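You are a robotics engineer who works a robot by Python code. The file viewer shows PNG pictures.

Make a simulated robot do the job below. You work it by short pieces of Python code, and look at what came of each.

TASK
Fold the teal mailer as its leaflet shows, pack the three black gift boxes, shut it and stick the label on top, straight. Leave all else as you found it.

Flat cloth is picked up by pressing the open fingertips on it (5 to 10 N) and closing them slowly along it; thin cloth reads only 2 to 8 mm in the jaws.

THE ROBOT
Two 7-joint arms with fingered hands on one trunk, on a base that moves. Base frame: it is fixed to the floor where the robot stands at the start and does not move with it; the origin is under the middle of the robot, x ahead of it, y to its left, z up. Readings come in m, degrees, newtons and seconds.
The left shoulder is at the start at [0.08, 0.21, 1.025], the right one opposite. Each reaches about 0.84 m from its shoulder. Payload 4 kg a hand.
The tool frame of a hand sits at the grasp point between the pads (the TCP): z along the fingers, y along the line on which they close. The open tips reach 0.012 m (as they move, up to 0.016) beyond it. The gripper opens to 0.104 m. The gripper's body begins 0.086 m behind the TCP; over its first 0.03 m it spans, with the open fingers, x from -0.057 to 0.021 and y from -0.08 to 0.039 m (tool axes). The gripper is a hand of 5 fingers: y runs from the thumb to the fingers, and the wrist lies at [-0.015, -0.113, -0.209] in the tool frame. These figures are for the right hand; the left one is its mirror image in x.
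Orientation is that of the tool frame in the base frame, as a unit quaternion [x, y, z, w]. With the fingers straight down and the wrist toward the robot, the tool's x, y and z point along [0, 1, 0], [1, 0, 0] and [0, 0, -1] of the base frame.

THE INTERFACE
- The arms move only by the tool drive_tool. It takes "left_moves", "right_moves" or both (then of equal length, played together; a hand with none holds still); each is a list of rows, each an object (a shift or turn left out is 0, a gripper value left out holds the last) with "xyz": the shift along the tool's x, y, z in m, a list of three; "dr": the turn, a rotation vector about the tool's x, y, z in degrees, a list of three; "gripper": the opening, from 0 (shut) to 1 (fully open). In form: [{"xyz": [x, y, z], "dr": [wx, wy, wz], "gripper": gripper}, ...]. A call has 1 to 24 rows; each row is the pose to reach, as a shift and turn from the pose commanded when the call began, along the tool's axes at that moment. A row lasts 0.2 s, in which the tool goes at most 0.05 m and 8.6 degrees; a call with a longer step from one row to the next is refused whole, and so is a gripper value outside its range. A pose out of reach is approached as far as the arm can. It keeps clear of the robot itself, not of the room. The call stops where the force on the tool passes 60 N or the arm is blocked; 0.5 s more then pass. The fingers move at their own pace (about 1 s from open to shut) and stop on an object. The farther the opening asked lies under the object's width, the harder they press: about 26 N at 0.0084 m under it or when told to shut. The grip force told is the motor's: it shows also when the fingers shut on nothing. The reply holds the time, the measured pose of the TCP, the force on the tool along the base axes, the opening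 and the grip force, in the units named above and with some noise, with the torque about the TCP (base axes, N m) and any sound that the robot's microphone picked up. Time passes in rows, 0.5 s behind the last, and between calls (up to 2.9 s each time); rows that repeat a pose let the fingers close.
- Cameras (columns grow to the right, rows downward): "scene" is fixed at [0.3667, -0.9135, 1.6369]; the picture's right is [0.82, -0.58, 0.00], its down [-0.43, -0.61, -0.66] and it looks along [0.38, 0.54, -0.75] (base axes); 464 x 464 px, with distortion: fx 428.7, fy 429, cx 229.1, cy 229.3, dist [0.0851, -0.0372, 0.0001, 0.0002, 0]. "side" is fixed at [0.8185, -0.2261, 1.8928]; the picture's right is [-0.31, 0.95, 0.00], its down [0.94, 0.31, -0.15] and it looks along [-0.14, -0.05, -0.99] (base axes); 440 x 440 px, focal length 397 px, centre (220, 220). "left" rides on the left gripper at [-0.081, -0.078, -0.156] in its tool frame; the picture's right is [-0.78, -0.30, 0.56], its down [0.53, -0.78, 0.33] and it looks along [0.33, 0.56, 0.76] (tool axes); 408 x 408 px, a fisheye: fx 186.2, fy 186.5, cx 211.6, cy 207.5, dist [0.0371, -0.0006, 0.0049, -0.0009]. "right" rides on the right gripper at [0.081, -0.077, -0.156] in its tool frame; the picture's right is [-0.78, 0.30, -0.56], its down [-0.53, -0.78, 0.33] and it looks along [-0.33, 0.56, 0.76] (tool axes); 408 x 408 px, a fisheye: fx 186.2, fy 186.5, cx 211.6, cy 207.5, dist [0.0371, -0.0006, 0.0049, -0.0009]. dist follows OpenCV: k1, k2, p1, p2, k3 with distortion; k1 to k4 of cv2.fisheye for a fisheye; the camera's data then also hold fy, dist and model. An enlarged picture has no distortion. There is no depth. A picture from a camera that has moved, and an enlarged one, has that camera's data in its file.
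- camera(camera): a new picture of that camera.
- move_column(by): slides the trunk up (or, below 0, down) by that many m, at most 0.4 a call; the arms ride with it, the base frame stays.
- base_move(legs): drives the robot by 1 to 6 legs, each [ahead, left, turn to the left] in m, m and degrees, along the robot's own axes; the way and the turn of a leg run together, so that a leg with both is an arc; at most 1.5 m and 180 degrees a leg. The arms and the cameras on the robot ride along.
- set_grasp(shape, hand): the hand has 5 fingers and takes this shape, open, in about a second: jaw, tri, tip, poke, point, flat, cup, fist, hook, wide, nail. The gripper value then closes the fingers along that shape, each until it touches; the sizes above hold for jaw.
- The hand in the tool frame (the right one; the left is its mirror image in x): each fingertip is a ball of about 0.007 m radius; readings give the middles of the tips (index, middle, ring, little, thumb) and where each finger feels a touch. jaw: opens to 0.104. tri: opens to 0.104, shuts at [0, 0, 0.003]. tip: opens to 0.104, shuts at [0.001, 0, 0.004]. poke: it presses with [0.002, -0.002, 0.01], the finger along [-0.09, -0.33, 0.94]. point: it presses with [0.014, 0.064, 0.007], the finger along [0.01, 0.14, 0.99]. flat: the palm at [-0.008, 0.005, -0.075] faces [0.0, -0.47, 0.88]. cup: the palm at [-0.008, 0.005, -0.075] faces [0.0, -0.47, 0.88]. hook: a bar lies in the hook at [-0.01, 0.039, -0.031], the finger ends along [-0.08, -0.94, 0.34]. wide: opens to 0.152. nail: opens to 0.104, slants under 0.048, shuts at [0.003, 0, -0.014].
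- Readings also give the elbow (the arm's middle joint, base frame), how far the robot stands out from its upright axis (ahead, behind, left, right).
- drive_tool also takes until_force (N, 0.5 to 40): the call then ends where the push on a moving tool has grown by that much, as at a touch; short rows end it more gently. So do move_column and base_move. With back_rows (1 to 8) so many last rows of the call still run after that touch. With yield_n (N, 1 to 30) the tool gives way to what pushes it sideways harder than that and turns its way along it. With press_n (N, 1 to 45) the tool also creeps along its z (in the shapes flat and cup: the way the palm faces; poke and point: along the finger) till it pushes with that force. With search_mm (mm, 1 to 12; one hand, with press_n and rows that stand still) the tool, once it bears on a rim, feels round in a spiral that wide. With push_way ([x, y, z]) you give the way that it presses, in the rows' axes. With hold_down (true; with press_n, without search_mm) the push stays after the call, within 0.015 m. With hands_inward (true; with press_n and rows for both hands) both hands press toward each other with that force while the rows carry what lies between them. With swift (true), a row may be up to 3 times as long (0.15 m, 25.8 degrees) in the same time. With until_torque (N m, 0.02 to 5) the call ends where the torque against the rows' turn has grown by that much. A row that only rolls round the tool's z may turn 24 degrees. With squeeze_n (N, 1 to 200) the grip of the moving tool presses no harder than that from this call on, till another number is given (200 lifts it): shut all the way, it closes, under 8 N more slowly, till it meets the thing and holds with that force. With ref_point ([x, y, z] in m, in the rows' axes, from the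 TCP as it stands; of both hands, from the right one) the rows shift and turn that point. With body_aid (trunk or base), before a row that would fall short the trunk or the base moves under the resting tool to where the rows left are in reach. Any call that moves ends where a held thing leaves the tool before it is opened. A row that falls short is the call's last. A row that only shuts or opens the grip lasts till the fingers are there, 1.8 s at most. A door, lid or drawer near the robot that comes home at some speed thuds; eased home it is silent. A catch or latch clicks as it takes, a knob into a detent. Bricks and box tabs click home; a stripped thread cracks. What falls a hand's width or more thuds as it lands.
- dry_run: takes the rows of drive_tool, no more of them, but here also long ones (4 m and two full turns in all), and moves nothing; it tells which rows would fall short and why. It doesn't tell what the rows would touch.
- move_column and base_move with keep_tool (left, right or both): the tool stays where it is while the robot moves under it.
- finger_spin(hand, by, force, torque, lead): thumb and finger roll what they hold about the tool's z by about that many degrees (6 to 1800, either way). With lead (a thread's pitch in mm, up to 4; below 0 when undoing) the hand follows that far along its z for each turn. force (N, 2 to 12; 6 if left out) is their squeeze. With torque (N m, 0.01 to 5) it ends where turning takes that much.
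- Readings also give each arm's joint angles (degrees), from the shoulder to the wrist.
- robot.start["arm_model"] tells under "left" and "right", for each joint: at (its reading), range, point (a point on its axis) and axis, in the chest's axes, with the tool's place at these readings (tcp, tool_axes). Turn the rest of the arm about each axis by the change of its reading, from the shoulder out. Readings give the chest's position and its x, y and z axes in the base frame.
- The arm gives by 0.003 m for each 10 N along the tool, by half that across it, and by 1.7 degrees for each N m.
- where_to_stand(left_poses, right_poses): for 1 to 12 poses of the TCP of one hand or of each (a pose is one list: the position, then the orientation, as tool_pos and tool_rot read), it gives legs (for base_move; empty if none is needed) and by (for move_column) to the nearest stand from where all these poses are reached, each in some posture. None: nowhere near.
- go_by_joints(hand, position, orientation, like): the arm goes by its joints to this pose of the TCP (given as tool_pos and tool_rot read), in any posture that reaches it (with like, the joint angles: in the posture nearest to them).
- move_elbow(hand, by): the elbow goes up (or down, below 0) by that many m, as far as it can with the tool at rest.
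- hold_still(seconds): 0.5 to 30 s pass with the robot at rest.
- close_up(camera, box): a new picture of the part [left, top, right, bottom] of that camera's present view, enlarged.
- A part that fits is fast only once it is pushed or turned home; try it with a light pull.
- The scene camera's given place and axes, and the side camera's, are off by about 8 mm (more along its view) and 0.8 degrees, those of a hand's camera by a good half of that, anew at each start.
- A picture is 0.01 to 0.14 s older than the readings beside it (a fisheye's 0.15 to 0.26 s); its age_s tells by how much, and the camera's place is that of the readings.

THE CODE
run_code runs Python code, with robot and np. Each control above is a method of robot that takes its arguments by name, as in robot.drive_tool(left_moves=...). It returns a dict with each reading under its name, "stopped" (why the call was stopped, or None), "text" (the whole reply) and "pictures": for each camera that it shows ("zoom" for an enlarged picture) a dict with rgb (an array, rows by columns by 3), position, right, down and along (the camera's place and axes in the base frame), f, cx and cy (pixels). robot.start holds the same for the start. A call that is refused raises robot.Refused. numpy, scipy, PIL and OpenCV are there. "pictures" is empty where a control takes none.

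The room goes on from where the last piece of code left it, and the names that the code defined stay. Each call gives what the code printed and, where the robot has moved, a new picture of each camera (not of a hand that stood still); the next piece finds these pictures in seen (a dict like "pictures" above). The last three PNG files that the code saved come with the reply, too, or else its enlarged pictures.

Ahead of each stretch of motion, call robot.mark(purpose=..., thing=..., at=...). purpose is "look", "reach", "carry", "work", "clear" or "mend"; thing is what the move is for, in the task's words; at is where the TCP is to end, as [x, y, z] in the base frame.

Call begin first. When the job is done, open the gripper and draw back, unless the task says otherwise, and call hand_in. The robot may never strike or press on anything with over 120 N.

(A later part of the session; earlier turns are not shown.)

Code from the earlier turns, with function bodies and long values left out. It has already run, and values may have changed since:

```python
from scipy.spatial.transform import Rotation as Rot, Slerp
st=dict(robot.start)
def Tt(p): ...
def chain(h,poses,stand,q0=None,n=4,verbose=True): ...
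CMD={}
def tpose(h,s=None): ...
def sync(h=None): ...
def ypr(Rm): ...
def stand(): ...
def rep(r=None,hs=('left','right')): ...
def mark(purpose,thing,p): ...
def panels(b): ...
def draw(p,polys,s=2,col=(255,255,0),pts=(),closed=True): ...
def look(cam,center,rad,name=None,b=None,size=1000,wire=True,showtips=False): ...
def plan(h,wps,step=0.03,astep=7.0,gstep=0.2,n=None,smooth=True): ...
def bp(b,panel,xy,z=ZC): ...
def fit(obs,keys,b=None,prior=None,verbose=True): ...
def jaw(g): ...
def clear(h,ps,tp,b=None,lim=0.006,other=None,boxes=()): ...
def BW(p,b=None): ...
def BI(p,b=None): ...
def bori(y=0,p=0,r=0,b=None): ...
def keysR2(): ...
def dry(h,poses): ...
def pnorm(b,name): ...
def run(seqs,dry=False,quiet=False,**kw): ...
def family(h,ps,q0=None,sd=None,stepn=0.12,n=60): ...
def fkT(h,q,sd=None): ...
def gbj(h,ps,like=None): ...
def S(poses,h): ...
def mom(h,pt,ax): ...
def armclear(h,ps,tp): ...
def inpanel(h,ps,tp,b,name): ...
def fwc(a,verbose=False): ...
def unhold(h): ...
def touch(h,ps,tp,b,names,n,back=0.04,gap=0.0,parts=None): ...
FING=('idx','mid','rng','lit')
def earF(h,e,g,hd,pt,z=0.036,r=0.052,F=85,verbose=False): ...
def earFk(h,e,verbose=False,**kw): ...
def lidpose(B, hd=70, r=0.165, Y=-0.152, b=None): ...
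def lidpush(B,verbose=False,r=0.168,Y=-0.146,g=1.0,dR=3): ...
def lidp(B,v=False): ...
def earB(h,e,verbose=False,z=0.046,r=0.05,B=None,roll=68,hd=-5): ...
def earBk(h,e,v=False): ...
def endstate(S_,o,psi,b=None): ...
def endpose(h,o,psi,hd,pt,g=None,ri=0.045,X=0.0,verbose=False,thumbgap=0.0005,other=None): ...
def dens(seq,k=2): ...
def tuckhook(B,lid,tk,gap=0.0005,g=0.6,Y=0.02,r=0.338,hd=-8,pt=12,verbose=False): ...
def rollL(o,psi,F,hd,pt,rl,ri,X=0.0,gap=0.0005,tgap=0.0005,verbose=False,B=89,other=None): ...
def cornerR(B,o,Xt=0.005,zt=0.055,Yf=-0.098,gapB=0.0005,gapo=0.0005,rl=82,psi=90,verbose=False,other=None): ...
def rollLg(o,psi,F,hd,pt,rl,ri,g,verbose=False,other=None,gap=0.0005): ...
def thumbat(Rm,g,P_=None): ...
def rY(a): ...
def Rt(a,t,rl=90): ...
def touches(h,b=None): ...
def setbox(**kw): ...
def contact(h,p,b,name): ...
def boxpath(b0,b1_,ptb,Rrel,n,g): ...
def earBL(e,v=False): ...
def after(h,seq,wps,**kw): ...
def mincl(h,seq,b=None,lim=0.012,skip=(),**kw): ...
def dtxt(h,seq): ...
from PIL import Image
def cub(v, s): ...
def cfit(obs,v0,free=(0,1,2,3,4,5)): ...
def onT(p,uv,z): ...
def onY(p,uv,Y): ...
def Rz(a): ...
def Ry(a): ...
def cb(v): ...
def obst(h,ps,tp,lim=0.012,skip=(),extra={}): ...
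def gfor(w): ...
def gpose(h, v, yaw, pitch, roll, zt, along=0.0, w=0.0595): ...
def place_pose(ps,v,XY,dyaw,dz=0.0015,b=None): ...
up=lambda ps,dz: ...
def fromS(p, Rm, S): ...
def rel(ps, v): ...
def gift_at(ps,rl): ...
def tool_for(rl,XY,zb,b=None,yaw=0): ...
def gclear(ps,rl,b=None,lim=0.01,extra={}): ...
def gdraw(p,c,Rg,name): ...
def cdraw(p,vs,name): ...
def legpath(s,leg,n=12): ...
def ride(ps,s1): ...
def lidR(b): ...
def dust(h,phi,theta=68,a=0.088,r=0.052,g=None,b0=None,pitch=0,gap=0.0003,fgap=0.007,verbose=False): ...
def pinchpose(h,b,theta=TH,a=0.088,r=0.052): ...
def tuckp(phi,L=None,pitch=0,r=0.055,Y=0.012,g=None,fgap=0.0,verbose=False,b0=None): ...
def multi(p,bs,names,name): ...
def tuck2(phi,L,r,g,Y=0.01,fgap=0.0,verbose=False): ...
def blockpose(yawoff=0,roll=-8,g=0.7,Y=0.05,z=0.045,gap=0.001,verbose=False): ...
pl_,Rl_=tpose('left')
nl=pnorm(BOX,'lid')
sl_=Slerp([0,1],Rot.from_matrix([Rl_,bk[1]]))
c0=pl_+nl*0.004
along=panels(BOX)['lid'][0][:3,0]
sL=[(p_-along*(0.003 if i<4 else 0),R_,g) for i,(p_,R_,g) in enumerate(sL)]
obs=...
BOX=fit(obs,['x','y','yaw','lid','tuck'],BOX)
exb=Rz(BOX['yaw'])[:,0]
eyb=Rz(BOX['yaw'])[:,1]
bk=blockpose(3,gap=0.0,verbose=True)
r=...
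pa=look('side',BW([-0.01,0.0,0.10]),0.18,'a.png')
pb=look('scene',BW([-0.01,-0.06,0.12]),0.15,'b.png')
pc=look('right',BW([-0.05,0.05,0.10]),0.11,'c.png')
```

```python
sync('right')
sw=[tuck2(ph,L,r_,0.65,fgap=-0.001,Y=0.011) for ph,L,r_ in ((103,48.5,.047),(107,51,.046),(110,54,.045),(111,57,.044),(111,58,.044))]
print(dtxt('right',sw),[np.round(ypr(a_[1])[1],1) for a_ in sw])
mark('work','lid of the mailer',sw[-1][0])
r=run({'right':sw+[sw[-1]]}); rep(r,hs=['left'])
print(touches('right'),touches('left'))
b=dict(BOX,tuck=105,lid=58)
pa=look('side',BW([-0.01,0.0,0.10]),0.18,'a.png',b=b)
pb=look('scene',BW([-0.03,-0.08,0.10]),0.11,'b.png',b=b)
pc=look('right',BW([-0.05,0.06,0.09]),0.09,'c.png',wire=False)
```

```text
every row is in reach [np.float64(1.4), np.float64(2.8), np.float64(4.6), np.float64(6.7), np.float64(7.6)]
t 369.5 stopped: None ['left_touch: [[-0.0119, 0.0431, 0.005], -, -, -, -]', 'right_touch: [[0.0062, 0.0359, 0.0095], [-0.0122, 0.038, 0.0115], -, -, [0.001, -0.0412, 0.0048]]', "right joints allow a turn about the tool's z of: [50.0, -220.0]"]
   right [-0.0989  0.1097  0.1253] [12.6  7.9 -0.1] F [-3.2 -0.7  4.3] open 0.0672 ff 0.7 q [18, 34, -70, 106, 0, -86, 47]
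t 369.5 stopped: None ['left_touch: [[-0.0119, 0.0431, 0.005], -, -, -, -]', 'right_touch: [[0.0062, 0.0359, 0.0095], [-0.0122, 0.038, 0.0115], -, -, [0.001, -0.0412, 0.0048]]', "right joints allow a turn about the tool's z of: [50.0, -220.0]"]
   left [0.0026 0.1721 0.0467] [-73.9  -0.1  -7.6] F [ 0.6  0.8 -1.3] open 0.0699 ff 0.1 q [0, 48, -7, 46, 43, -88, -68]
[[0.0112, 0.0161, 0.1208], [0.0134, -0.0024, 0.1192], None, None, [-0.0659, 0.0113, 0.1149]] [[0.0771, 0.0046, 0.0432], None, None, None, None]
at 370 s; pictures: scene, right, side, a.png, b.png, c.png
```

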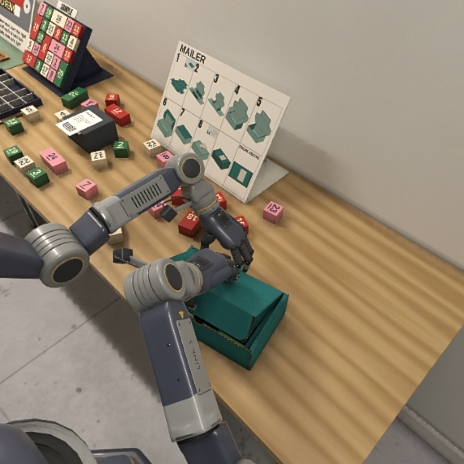

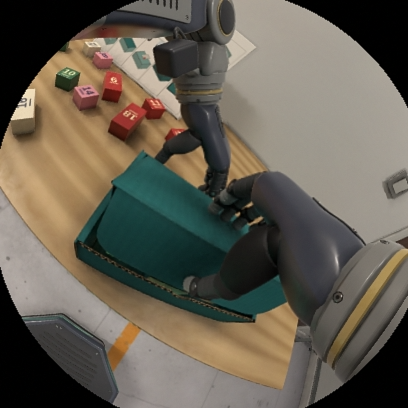

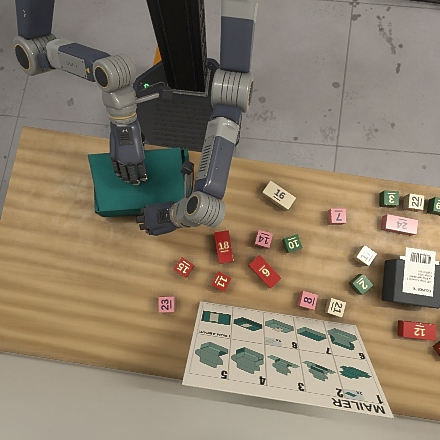

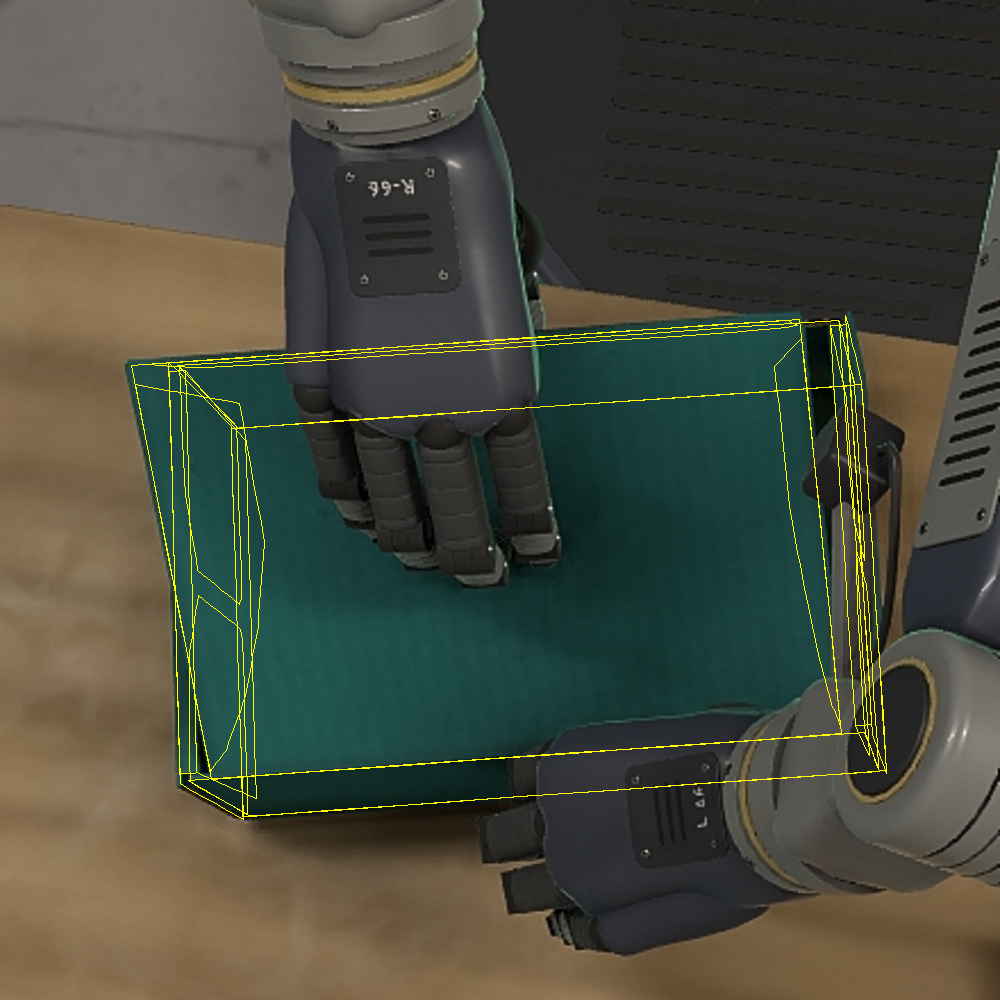

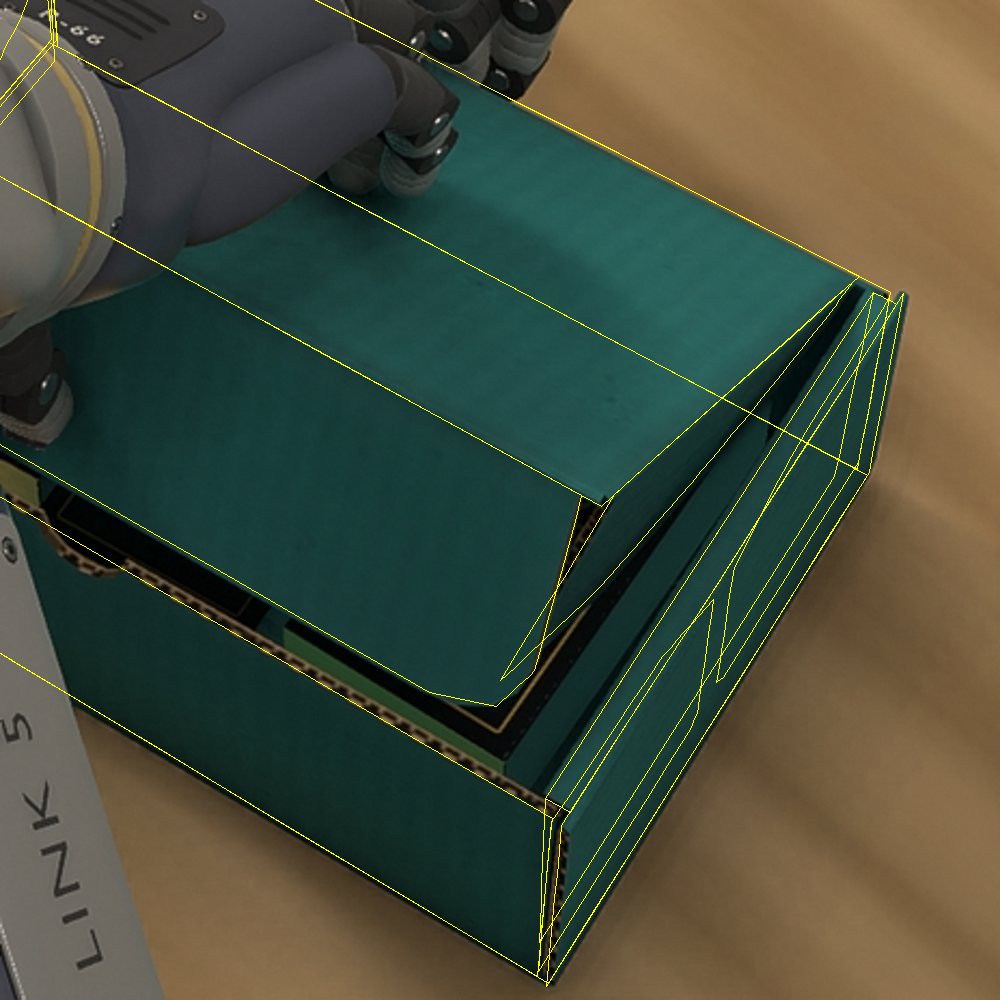

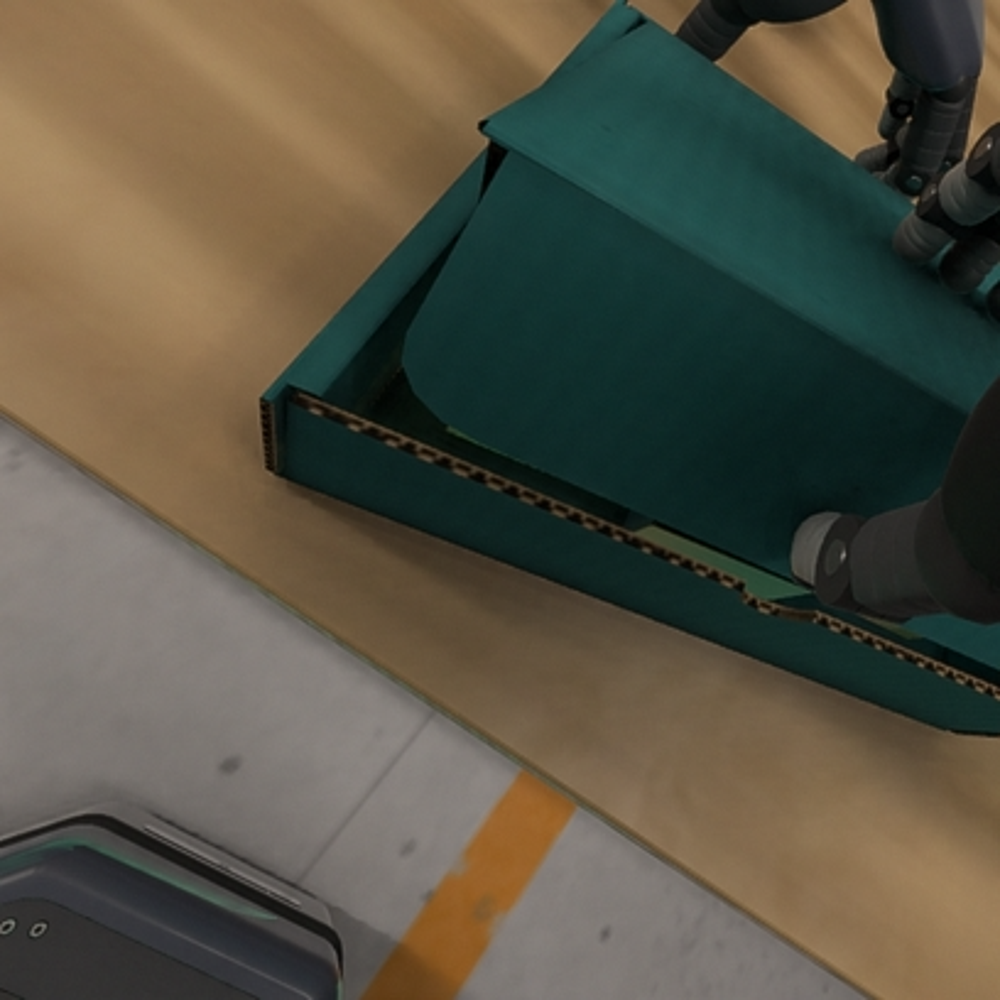

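```python
BOX.update(tuck=105,lid=58)
pc=look('left',BW([0.0,0.105,0.07]),0.06,'a.png',wire=False)
im=np.array(Image.open('a.png')).astype(float); im=np.clip((im/255)**0.55*330,0,255).astype(np.uint8); Image.fromarray(im).save('a.png')
p2=dict(pc); p2['rgb']=np.clip((pc['rgb']/255.)**0.55*330,0,255).astype(np.uint8)
E=[panels(dict(BOX,dL=v))['dL'][1] for v in (95,103,111)]+[panels(BOX)[k_][1] for k_ in ('lid','sL')]+[np.array([BW([-0.05,0.092,0.0349]),BW([0.07,0.092,0.0349])])]
draw(p2,E,s=pc['s']).save('b.png')
print(np.round(BI(Tt(pc['position'])),3))
```

```text
[0.024 0.124 0.214]
at 370 s; pictures: a.png, b.png
```

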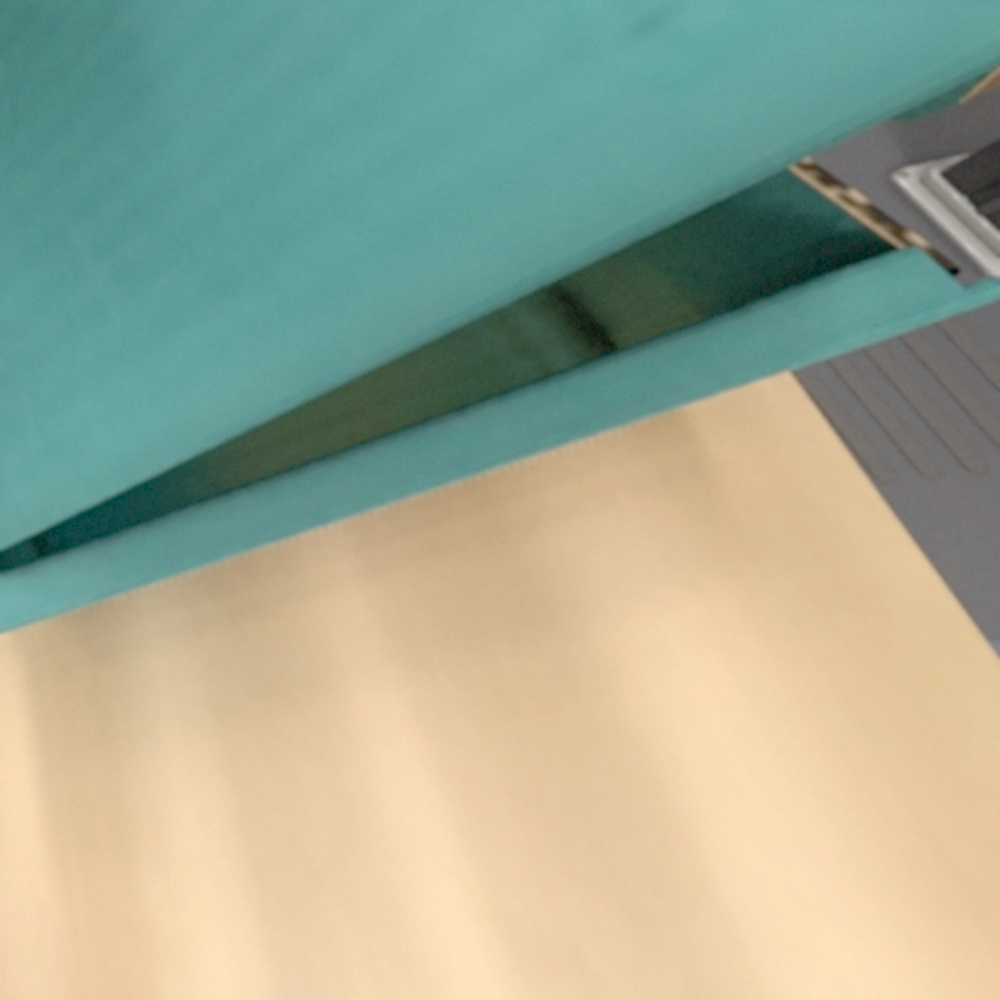

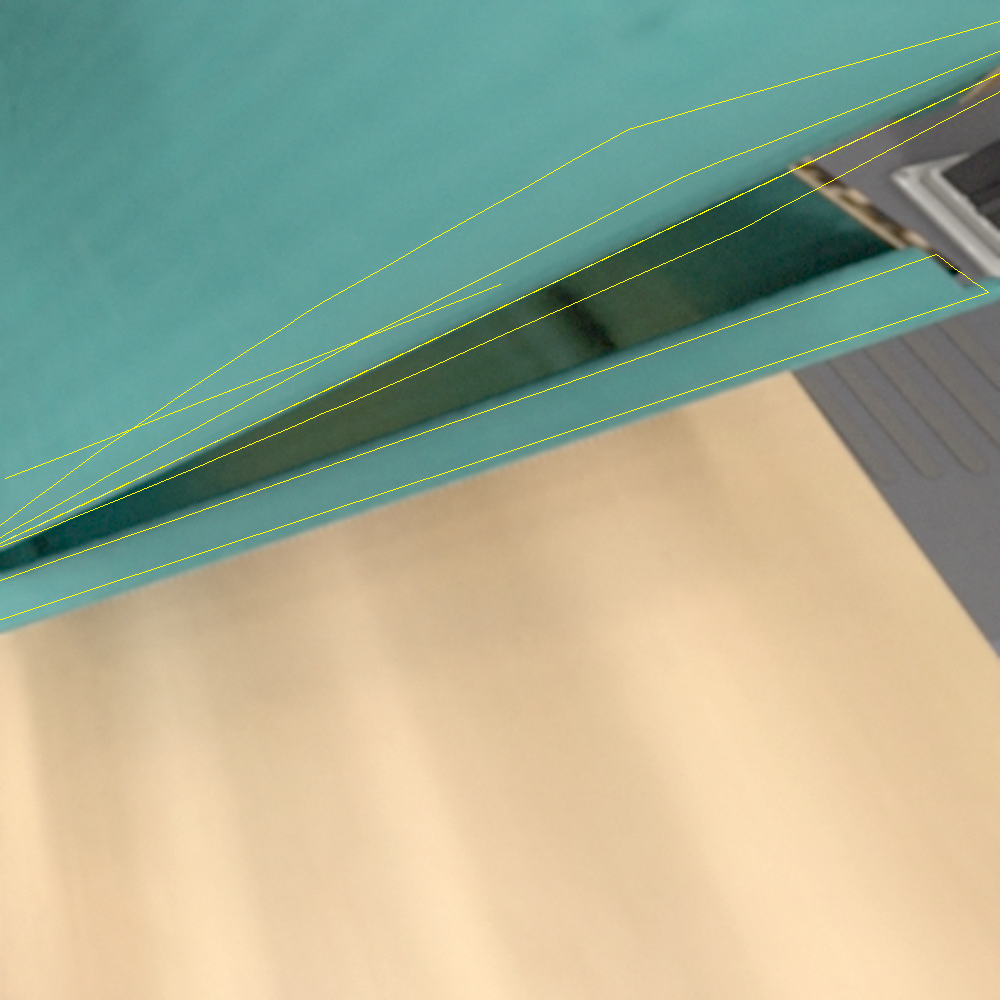

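```python
def tuckang(L): return 180-L-np.degrees(np.arcsin((0.1515-0.149*np.sin(np.radians(L)))/0.072))
def lidp(L,a,pitch,g,Y=0.016,gap=-0.001,verbose=False):
    b=dict(BOX,lid=L,tuck=tuckang(L)); Rm=bori(0,pitch,0); n=pnorm(b,'lid'); tp=jaw(g)
    P_=bp(b,'lid',(0.1545+a,Y))-n*0.0085
    ps,info=touch('right',(P_-Rm@tp[0],Rm),tp,b,['lid'],n,back=0.03,gap=0,parts=FING); ps=(ps[0]-n*gap,ps[1])
    if verbose: print(L,info,np.round(BI(ps[0]),3),{k_:v for k_,v in clear('right',ps,tp,b,lim=0.012,other=('left',tpose('left'),jaw(0.7))).items() if not k_.endswith(':lid')})
    return (ps[0],ps[1],g)
s1=[tuck2(ph,L,r_,0.65,fgap=-0.001,Y=0.011,verbose=True) for ph,L,r_ in ((111,61,.043),(111,64.5,.042),(111,68,.04))]
s2=[lidp(L,a,p_,g,verbose=True) for L,a,p_,g in ((68.5,.086,12,.75),(69.5,.087,11,.85),(71,.088,10,.9),(74,.089,10,.9),(78,.09,10,.9),(82,.091,10,.9),(86,.092,10,.9),(90,.093,10,.9),(92,.093,10,.9))]
print(dtxt('right',s1+s2))
```

```text
pitch 9.8 111 61 g 0.65 ('thbT', 'tuck', 0) TCP [-0.027  0.011  0.119] idx a 0.077 {'idx2:lid': 5, 'idxT:lid': 0, 'mid2:lid': 6, 'midT:lid': -1, 'rngT:lid': 3} {}
pitch 12.5 111 64.5 g 0.65 ('thbT', 'tuck', 0) TCP [-0.03   0.011  0.113] idx a 0.076 {'idx2:lid': 5, 'idxT:lid': 0, 'mid2:lid': 6, 'midT:lid': -1, 'rngT:lid': 3} {}
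pitch 14.4 111 68 g 0.65 ('thbT', 'tuck', 0) TCP [-0.031  0.011  0.107] idx a 0.076 {'idx2:lid': 5, 'idxT:lid': 0, 'mid2:lid': 6, 'midT:lid': -1, 'rngT:lid': 3} {}
68.5 ('midT', 'lid', 0) [-0.046  0.01   0.111] {}
69.5 ('midT', 'lid', 0) [-0.053  0.01   0.11 ] {}
71 ('midT', 'lid', -1) [-0.058  0.01   0.109] {}
74 ('midT', 'lid', -1) [-0.06   0.01   0.105] {}
78 ('midT', 'lid', -1) [-0.063  0.01   0.099] {}
82 ('midT', 'lid', -1) [-0.066  0.01   0.093] {}
86 ('midT', 'lid', -1) [-0.068  0.01   0.087] {}
90 ('midT', 'lid', -1) [-0.07   0.01   0.081] {}
92 ('midT', 'lid', -1) [-0.07   0.01   0.077] {}
every row is in reach
at 370 s; pictures: scene, side
```

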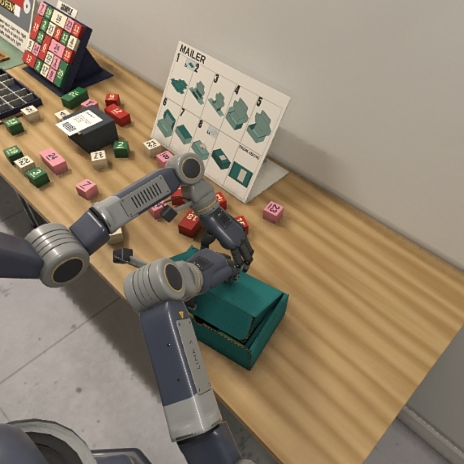

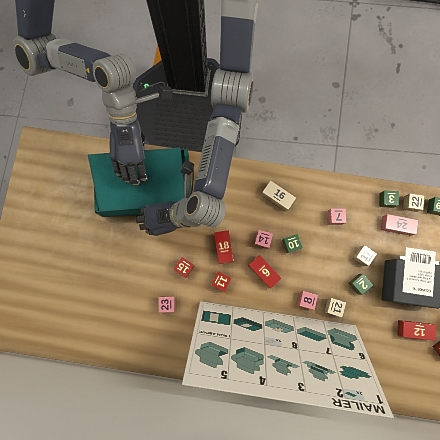

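```python
s2=[lidp(L,a,p_,g) for L,a,p_,g in ((68.5,.077,13,.75),(69.5,.078,12,.85),(70.5,.078,11,.92))]
s3=[lidp(L,0.078+0.0002*(L-71),10,.92) for L in (73,77,81,85,89,92)]
mark('work','lid of the mailer',s3[-1][0])
r=run({'right':s1+s2}); print(r.get('heard'),touches('right'))
pb=look('scene',BW([-0.03,-0.06,0.08]),0.13,'a.png',b=dict(BOX,lid=70.5,tuck=tuckang(70.5)))
if not r.get('failed') and np.linalg.norm(st['right_force'])<9:
    r=run({'right':s3},until_force=7); print(r.get('heard'),touches('right'))
    pb=look('scene',BW([-0.03,-0.06,0.08]),0.13,'b.png',b=dict(BOX,lid=90,tuck=88))
    pc=look('right',BW([-0.05,0.05,0.08]),0.11,'c.png',wire=False)
```

```text
t 371.2 stopped: None ['right_touch: [-, -, -, -, [0.0016, -0.0536, 0.0068]]', "right joints allow a turn about the tool's z of: [60.0, -240.0]"]
   right [-0.1205  0.1037  0.1035] [12.9 11.   0. ] F [-0.6  0.2  1.2] open 0.093 ff 0.0 q [27, 24, -79, 110, -10, -80, 46]
None [None, None, None, None, [-0.0994, 0.0106, 0.0866]]
t 372.4 stopped: stopped in row 4 (right hand): the force on the tool changed by as much as was asked; the commanded pose now lies on the row's line, as far along as the tool got ['right_touch: [[0.0058, 0.0512, 0.0085], [-0.0117, 0.0538, 0.01], -, -, [-0.0003, -0.0484, 0.0067]]', "right joints allow a turn about the tool's z of: [60.0, -240.0]", "stopped in row 4 (right hand): the force on the tool changed by as much as was asked; the commanded pose now lies on the row's line, as far along as the tool got"]
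   right [-0.1219  0.103   0.1026] [12.8 10.9  0.2] F [0.7 0.5 4.7] open 0.0907 ff 0.0 q [27, 24, -79, 111, -10, -80, 46]
None [[0.0023, 0.0144, 0.1039], [0.0051, -0.0031, 0.1029], None, None, [-0.0959, 0.0085, 0.0869]]
at 372 s; pictures: scene, right, side, a.png, b.png, c.png
```

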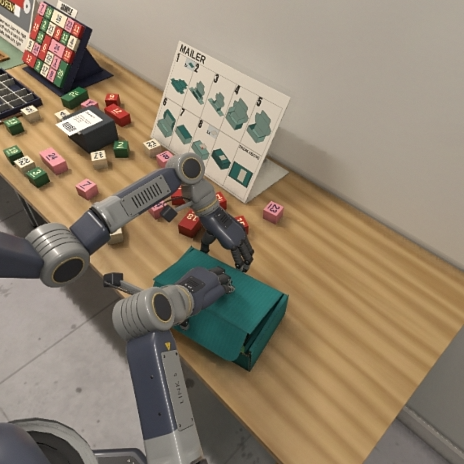

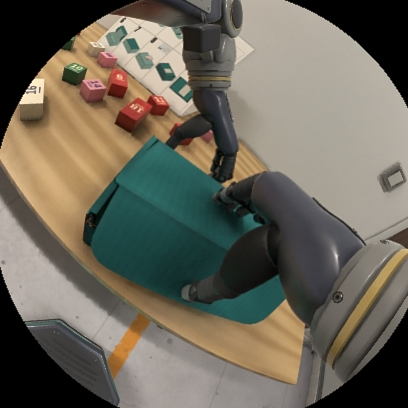

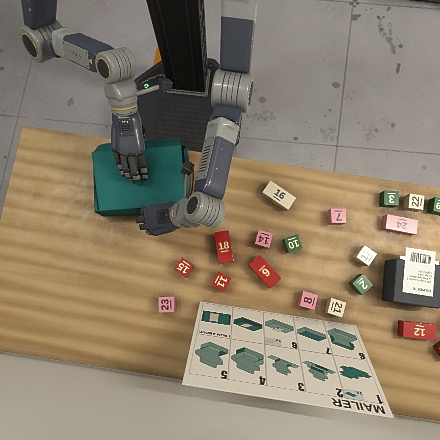

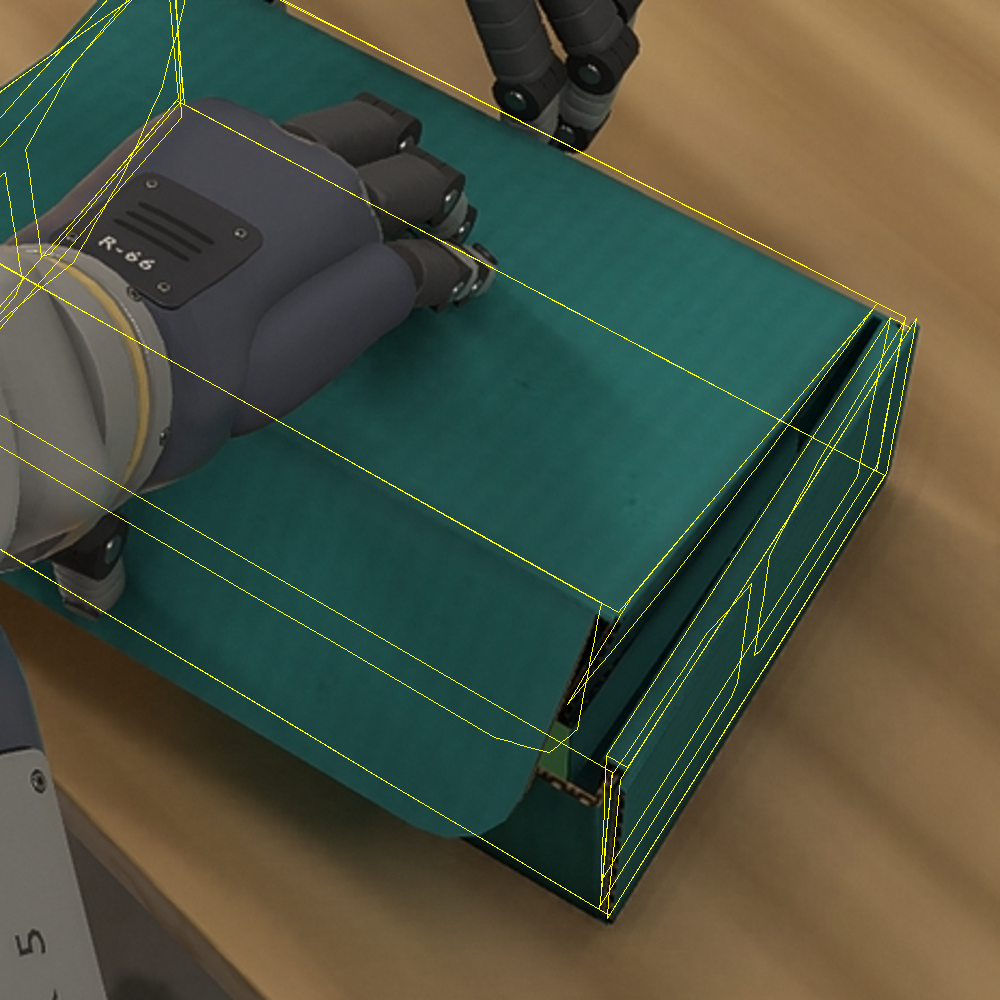

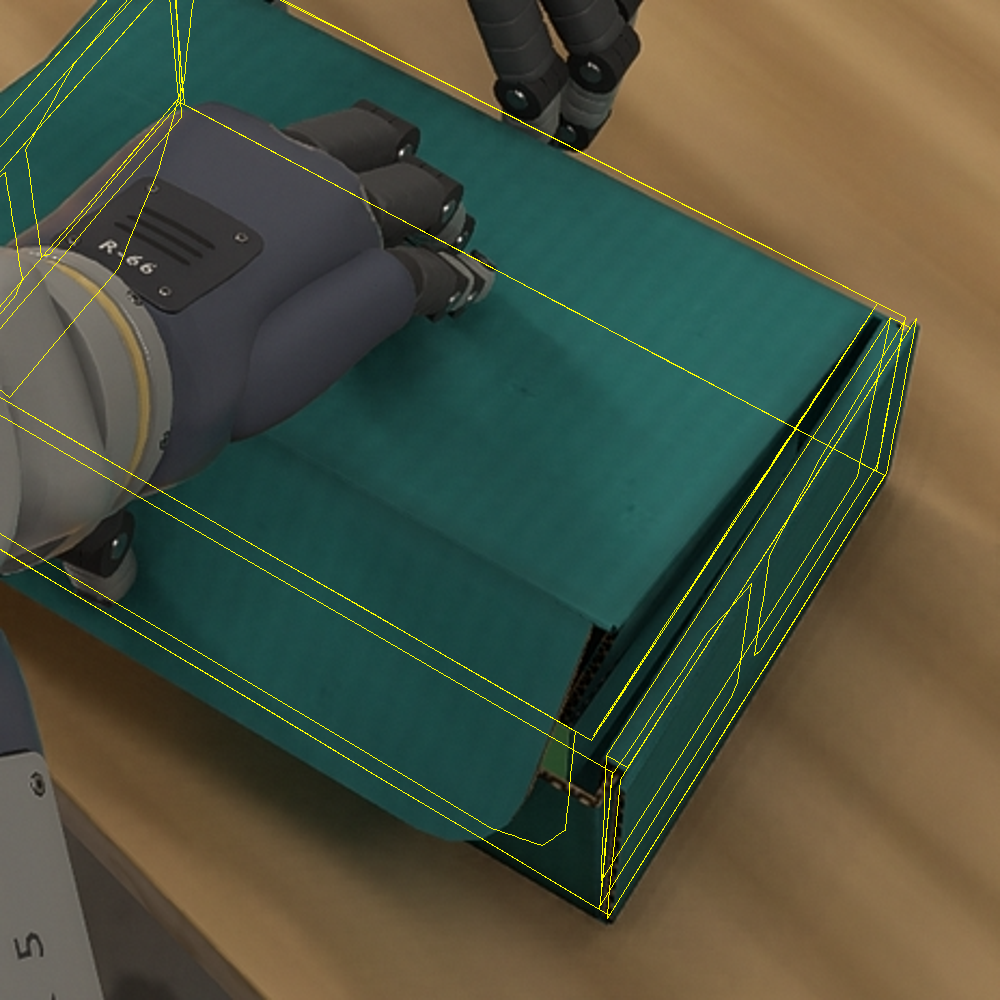

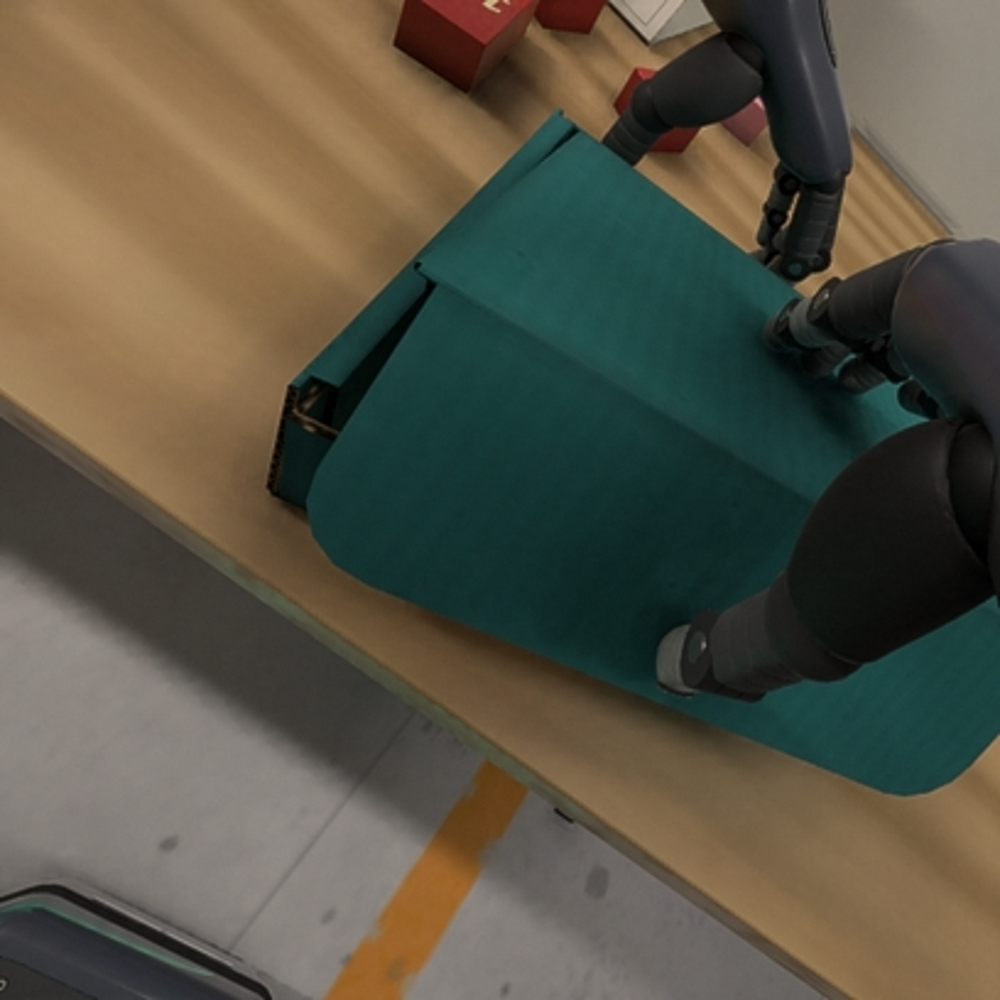

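```python
def bright(p,name,gm=0.55,k=330):
    q=dict(p); q['rgb']=np.clip((p['rgb']/255.)**gm*k,0,255).astype(np.uint8); draw(q,[],s=p['s']).save(name); return q
pa=look('scene',BW([-0.02,-0.105,0.07]),0.075,None,wire=False); qa=bright(pa,'a.png')
pb=look('left',BW([-0.01,0.105,0.07]),0.065,None,wire=False); qb=bright(pb,'b.png')
pc=look('right',BW([-0.05,0.10,0.08]),0.05,None,wire=False); qc=bright(pc,'c.png')
print(np.round(BI(Tt(pc['position'])),3))
```

```text
[-0.152  0.09   0.24 ]
at 372 s; pictures: a.png, b.png, c.png
```

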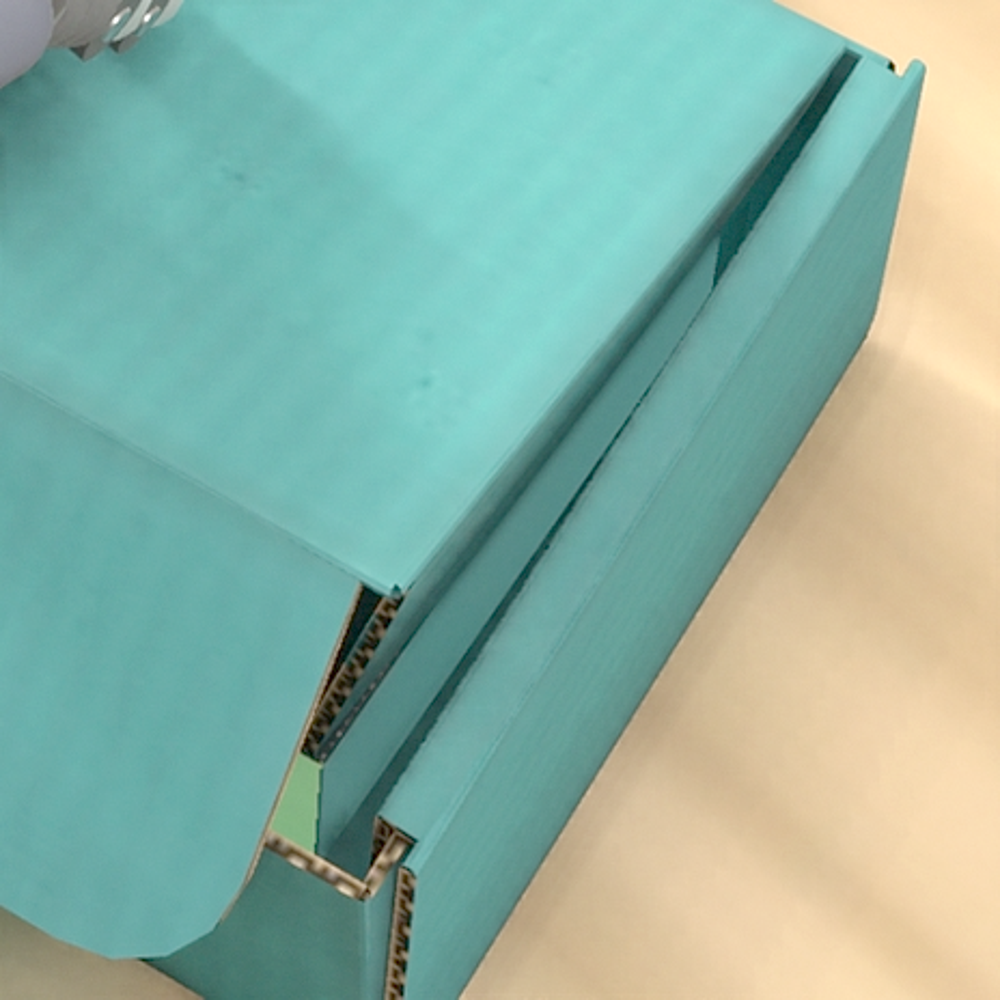

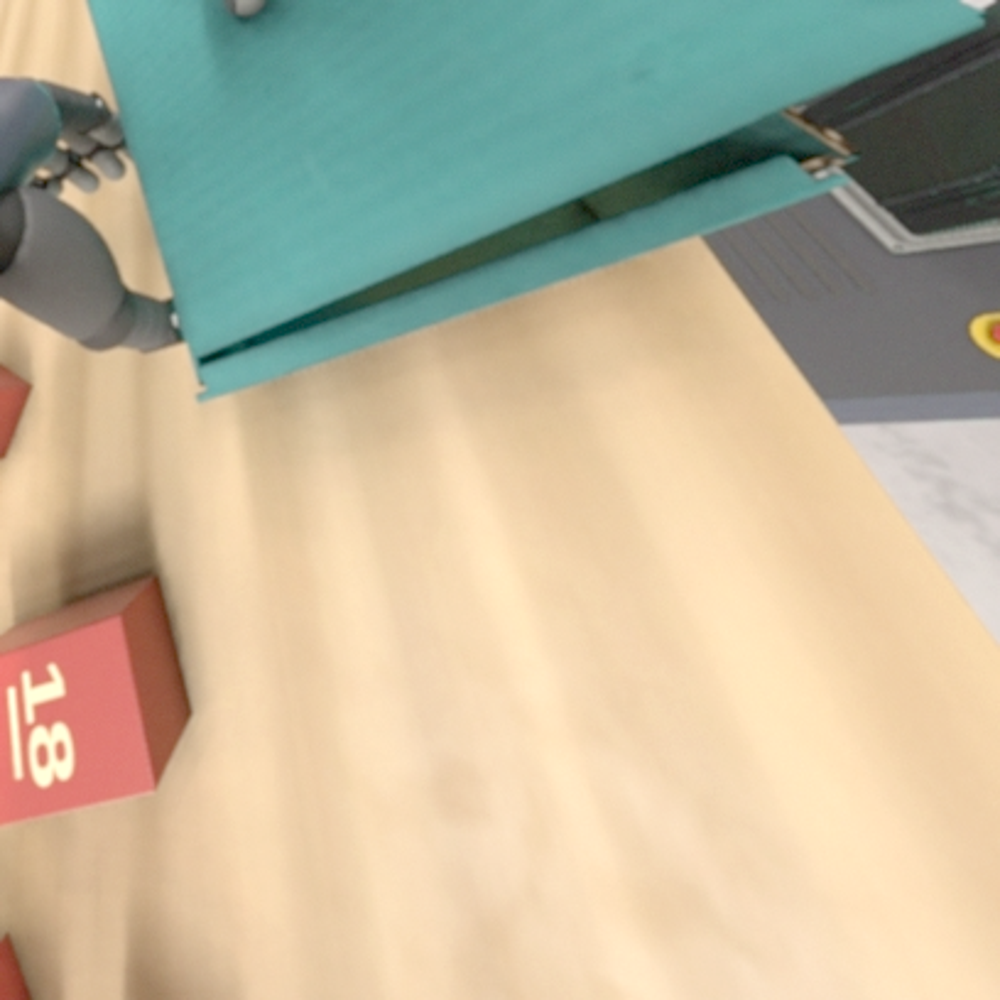

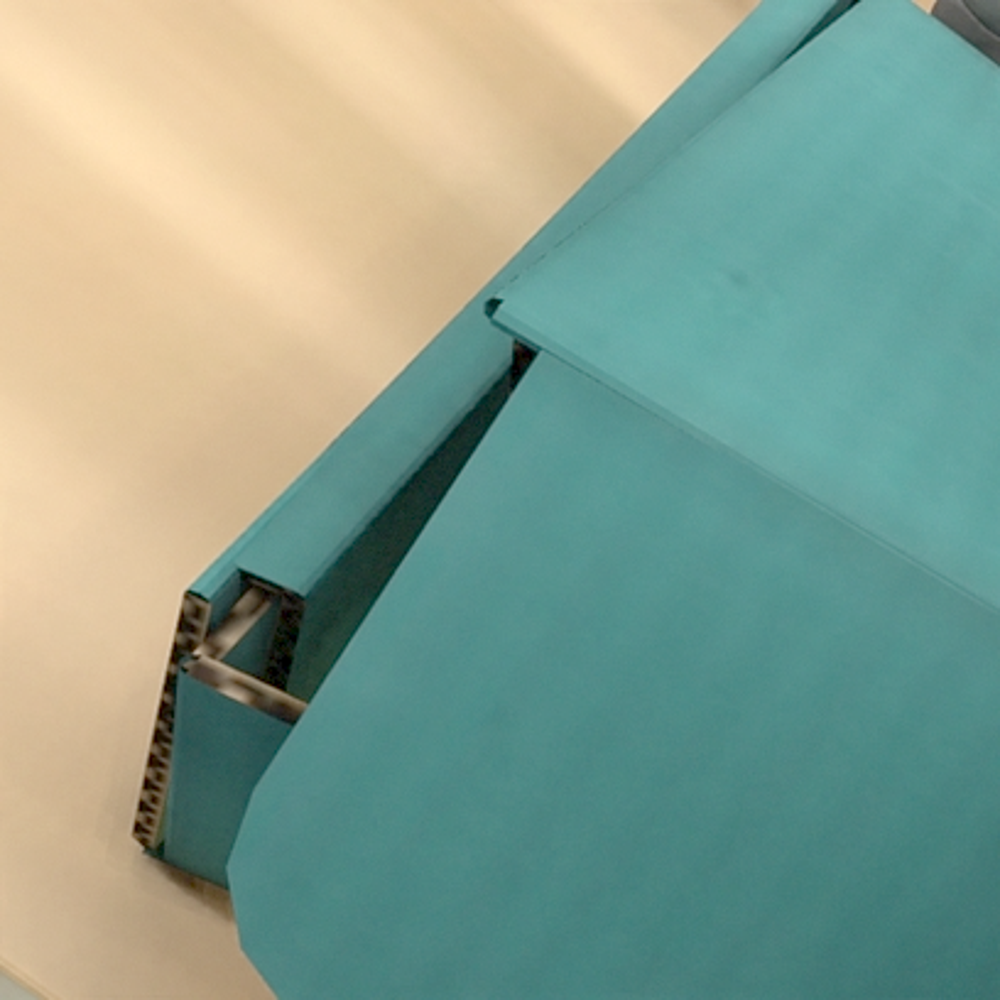

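```python
obs=[(pa,(398,590),'lid',(0.3035,-0.1115)),(pa,(306,752),'dR',(0.272,-0.18)),(pa,(922,62),'oR',(0.0775,-0.201)),(pa,(410,870),'oR',(-0.0775,-0.201)),(pa,(868,337),'base',(0.0765,-0.1225)),(pa,(368,895),'F',(-0.1535,-0.1197)),(pa,(162,955),'tuck',(0.369,-0.101)),(pa,(220,922),'tuck',(0.354,-0.107)),
 (pc,(188,592),'oL',(-0.0775,0.201)),(pc,(188,662),'F',(-0.1535,0.1197)),(pc,(492,305),'lid',(0.3035,0.1115)),(pc,(228,865),'tuck',(0.354,0.107)),(pc,(241,946),'tuck',(0.369,0.101)),(pb,(199,401),'oL',(0.0775,0.201)),(pb,(846,178),'oL',(-0.0775,0.201))]
b2=fit(obs,['x','y','yaw','lid','tuck','dR','F'],dict(BOX,lid=73,tuck=65,F=83))
for uv in [(322,757),(718,238),(385,675)]: print('ROSE edge',np.round(BI(onT(pa,uv,0.0349),b2),4))
print('flap pts',np.round(BI(bp(b2,'dR',(0.272,-0.18)),b2),4),np.round(BI(bp(b2,'dR',(0.220,-0.18)),b2),4))
print('wall inner',np.round(BI(onT(pa,(378,818),0.0805),b2),4),np.round(BI(onT(pa,(860,55),0.0805),b2),4))
```

```text
{'x': (-0.0732, 0.5), 'y': (0.105, 0.4), 'yaw': (12.7494, 0.2), 'lid': (71.7774, 0.4), 'tuck': (69.1246, 1.8), 'dR': (102.5665, 1.0), 'F': (84.864, 0.7)}
res mm [0.8 1.9 0.6 1.5 0.8 1.  1.6 3.9 2.1 0.9 2.  5.  2.1 1.8 0.5]
ROSE edge [-0.0498 -0.0947  0.0349]
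ROSE edge [ 0.0599 -0.1015  0.0349]
ROSE edge [-0.0334 -0.0958  0.0349]
flap pts [-0.056  -0.0966  0.052 ] [-0.0066 -0.0966  0.0357]
wall inner [-0.074  -0.1167  0.0805] [ 0.0732 -0.1146  0.0805]
at 372 s; pictures: none, as the robot has not moved
```

```python
BOX=dict(b2); exb=Rz(BOX['yaw'])[:,0]; eyb=Rz(BOX['yaw'])[:,1]
sync('right'); pr_,Rr_=CMD['right']
seq=plan('right',[(pr_+[0,0,0.03],Rr_,0.92),(pr_+exb*0.008+[0,0,0.075],bori(0,8,0),0.92),(pr_+exb*0.018+[0,0,0.125],bori(5,8,5),0.92)],step=0.018)
print(len(seq),dtxt('right',seq))
mark('mend','lid of the mailer',seq[-1][0])
r=run({'right':seq}); rep(r,hs=['left'])
b=dict(BOX,lid=45,tuck=58)
pa=look('side',BW([-0.02,0.0,0.12]),0.2,'a.png',b=b)
pb=look('scene',BW([-0.02,-0.03,0.11]),0.18,'b.png',b=b)
pc=look('left',BW([-0.01,0.105,0.08]),0.07,None,wire=False); bright(pc,'c.png');
```

```text
8 every row is in reach
!! off right [ 0.0009  0.0016 -0.004 ] 0.9
t 374.6 stopped: None ["right joints allow a turn about the tool's z of: [30.0, -220.0]"]
   right [-0.1035  0.1086  0.2236] [17.5  7.2  4.8] F [-0.3  0.6  0.3] open 0.0945 ff 0.1 q [13, 45, -54, 113, 17, -97, 42]
t 374.6 stopped: None ["right joints allow a turn about the tool's z of: [30.0, -220.0]"]
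   left [0.0027 0.1721 0.0465] [-74.1  -0.1  -7.6] F [ 0.3 -0.2  0.5] open 0.0698 ff 0.1 q [0, 48, -7, 46, 43, -88, -68]
at 375 s; pictures: scene, right, side, a.png, b.png, c.png
```

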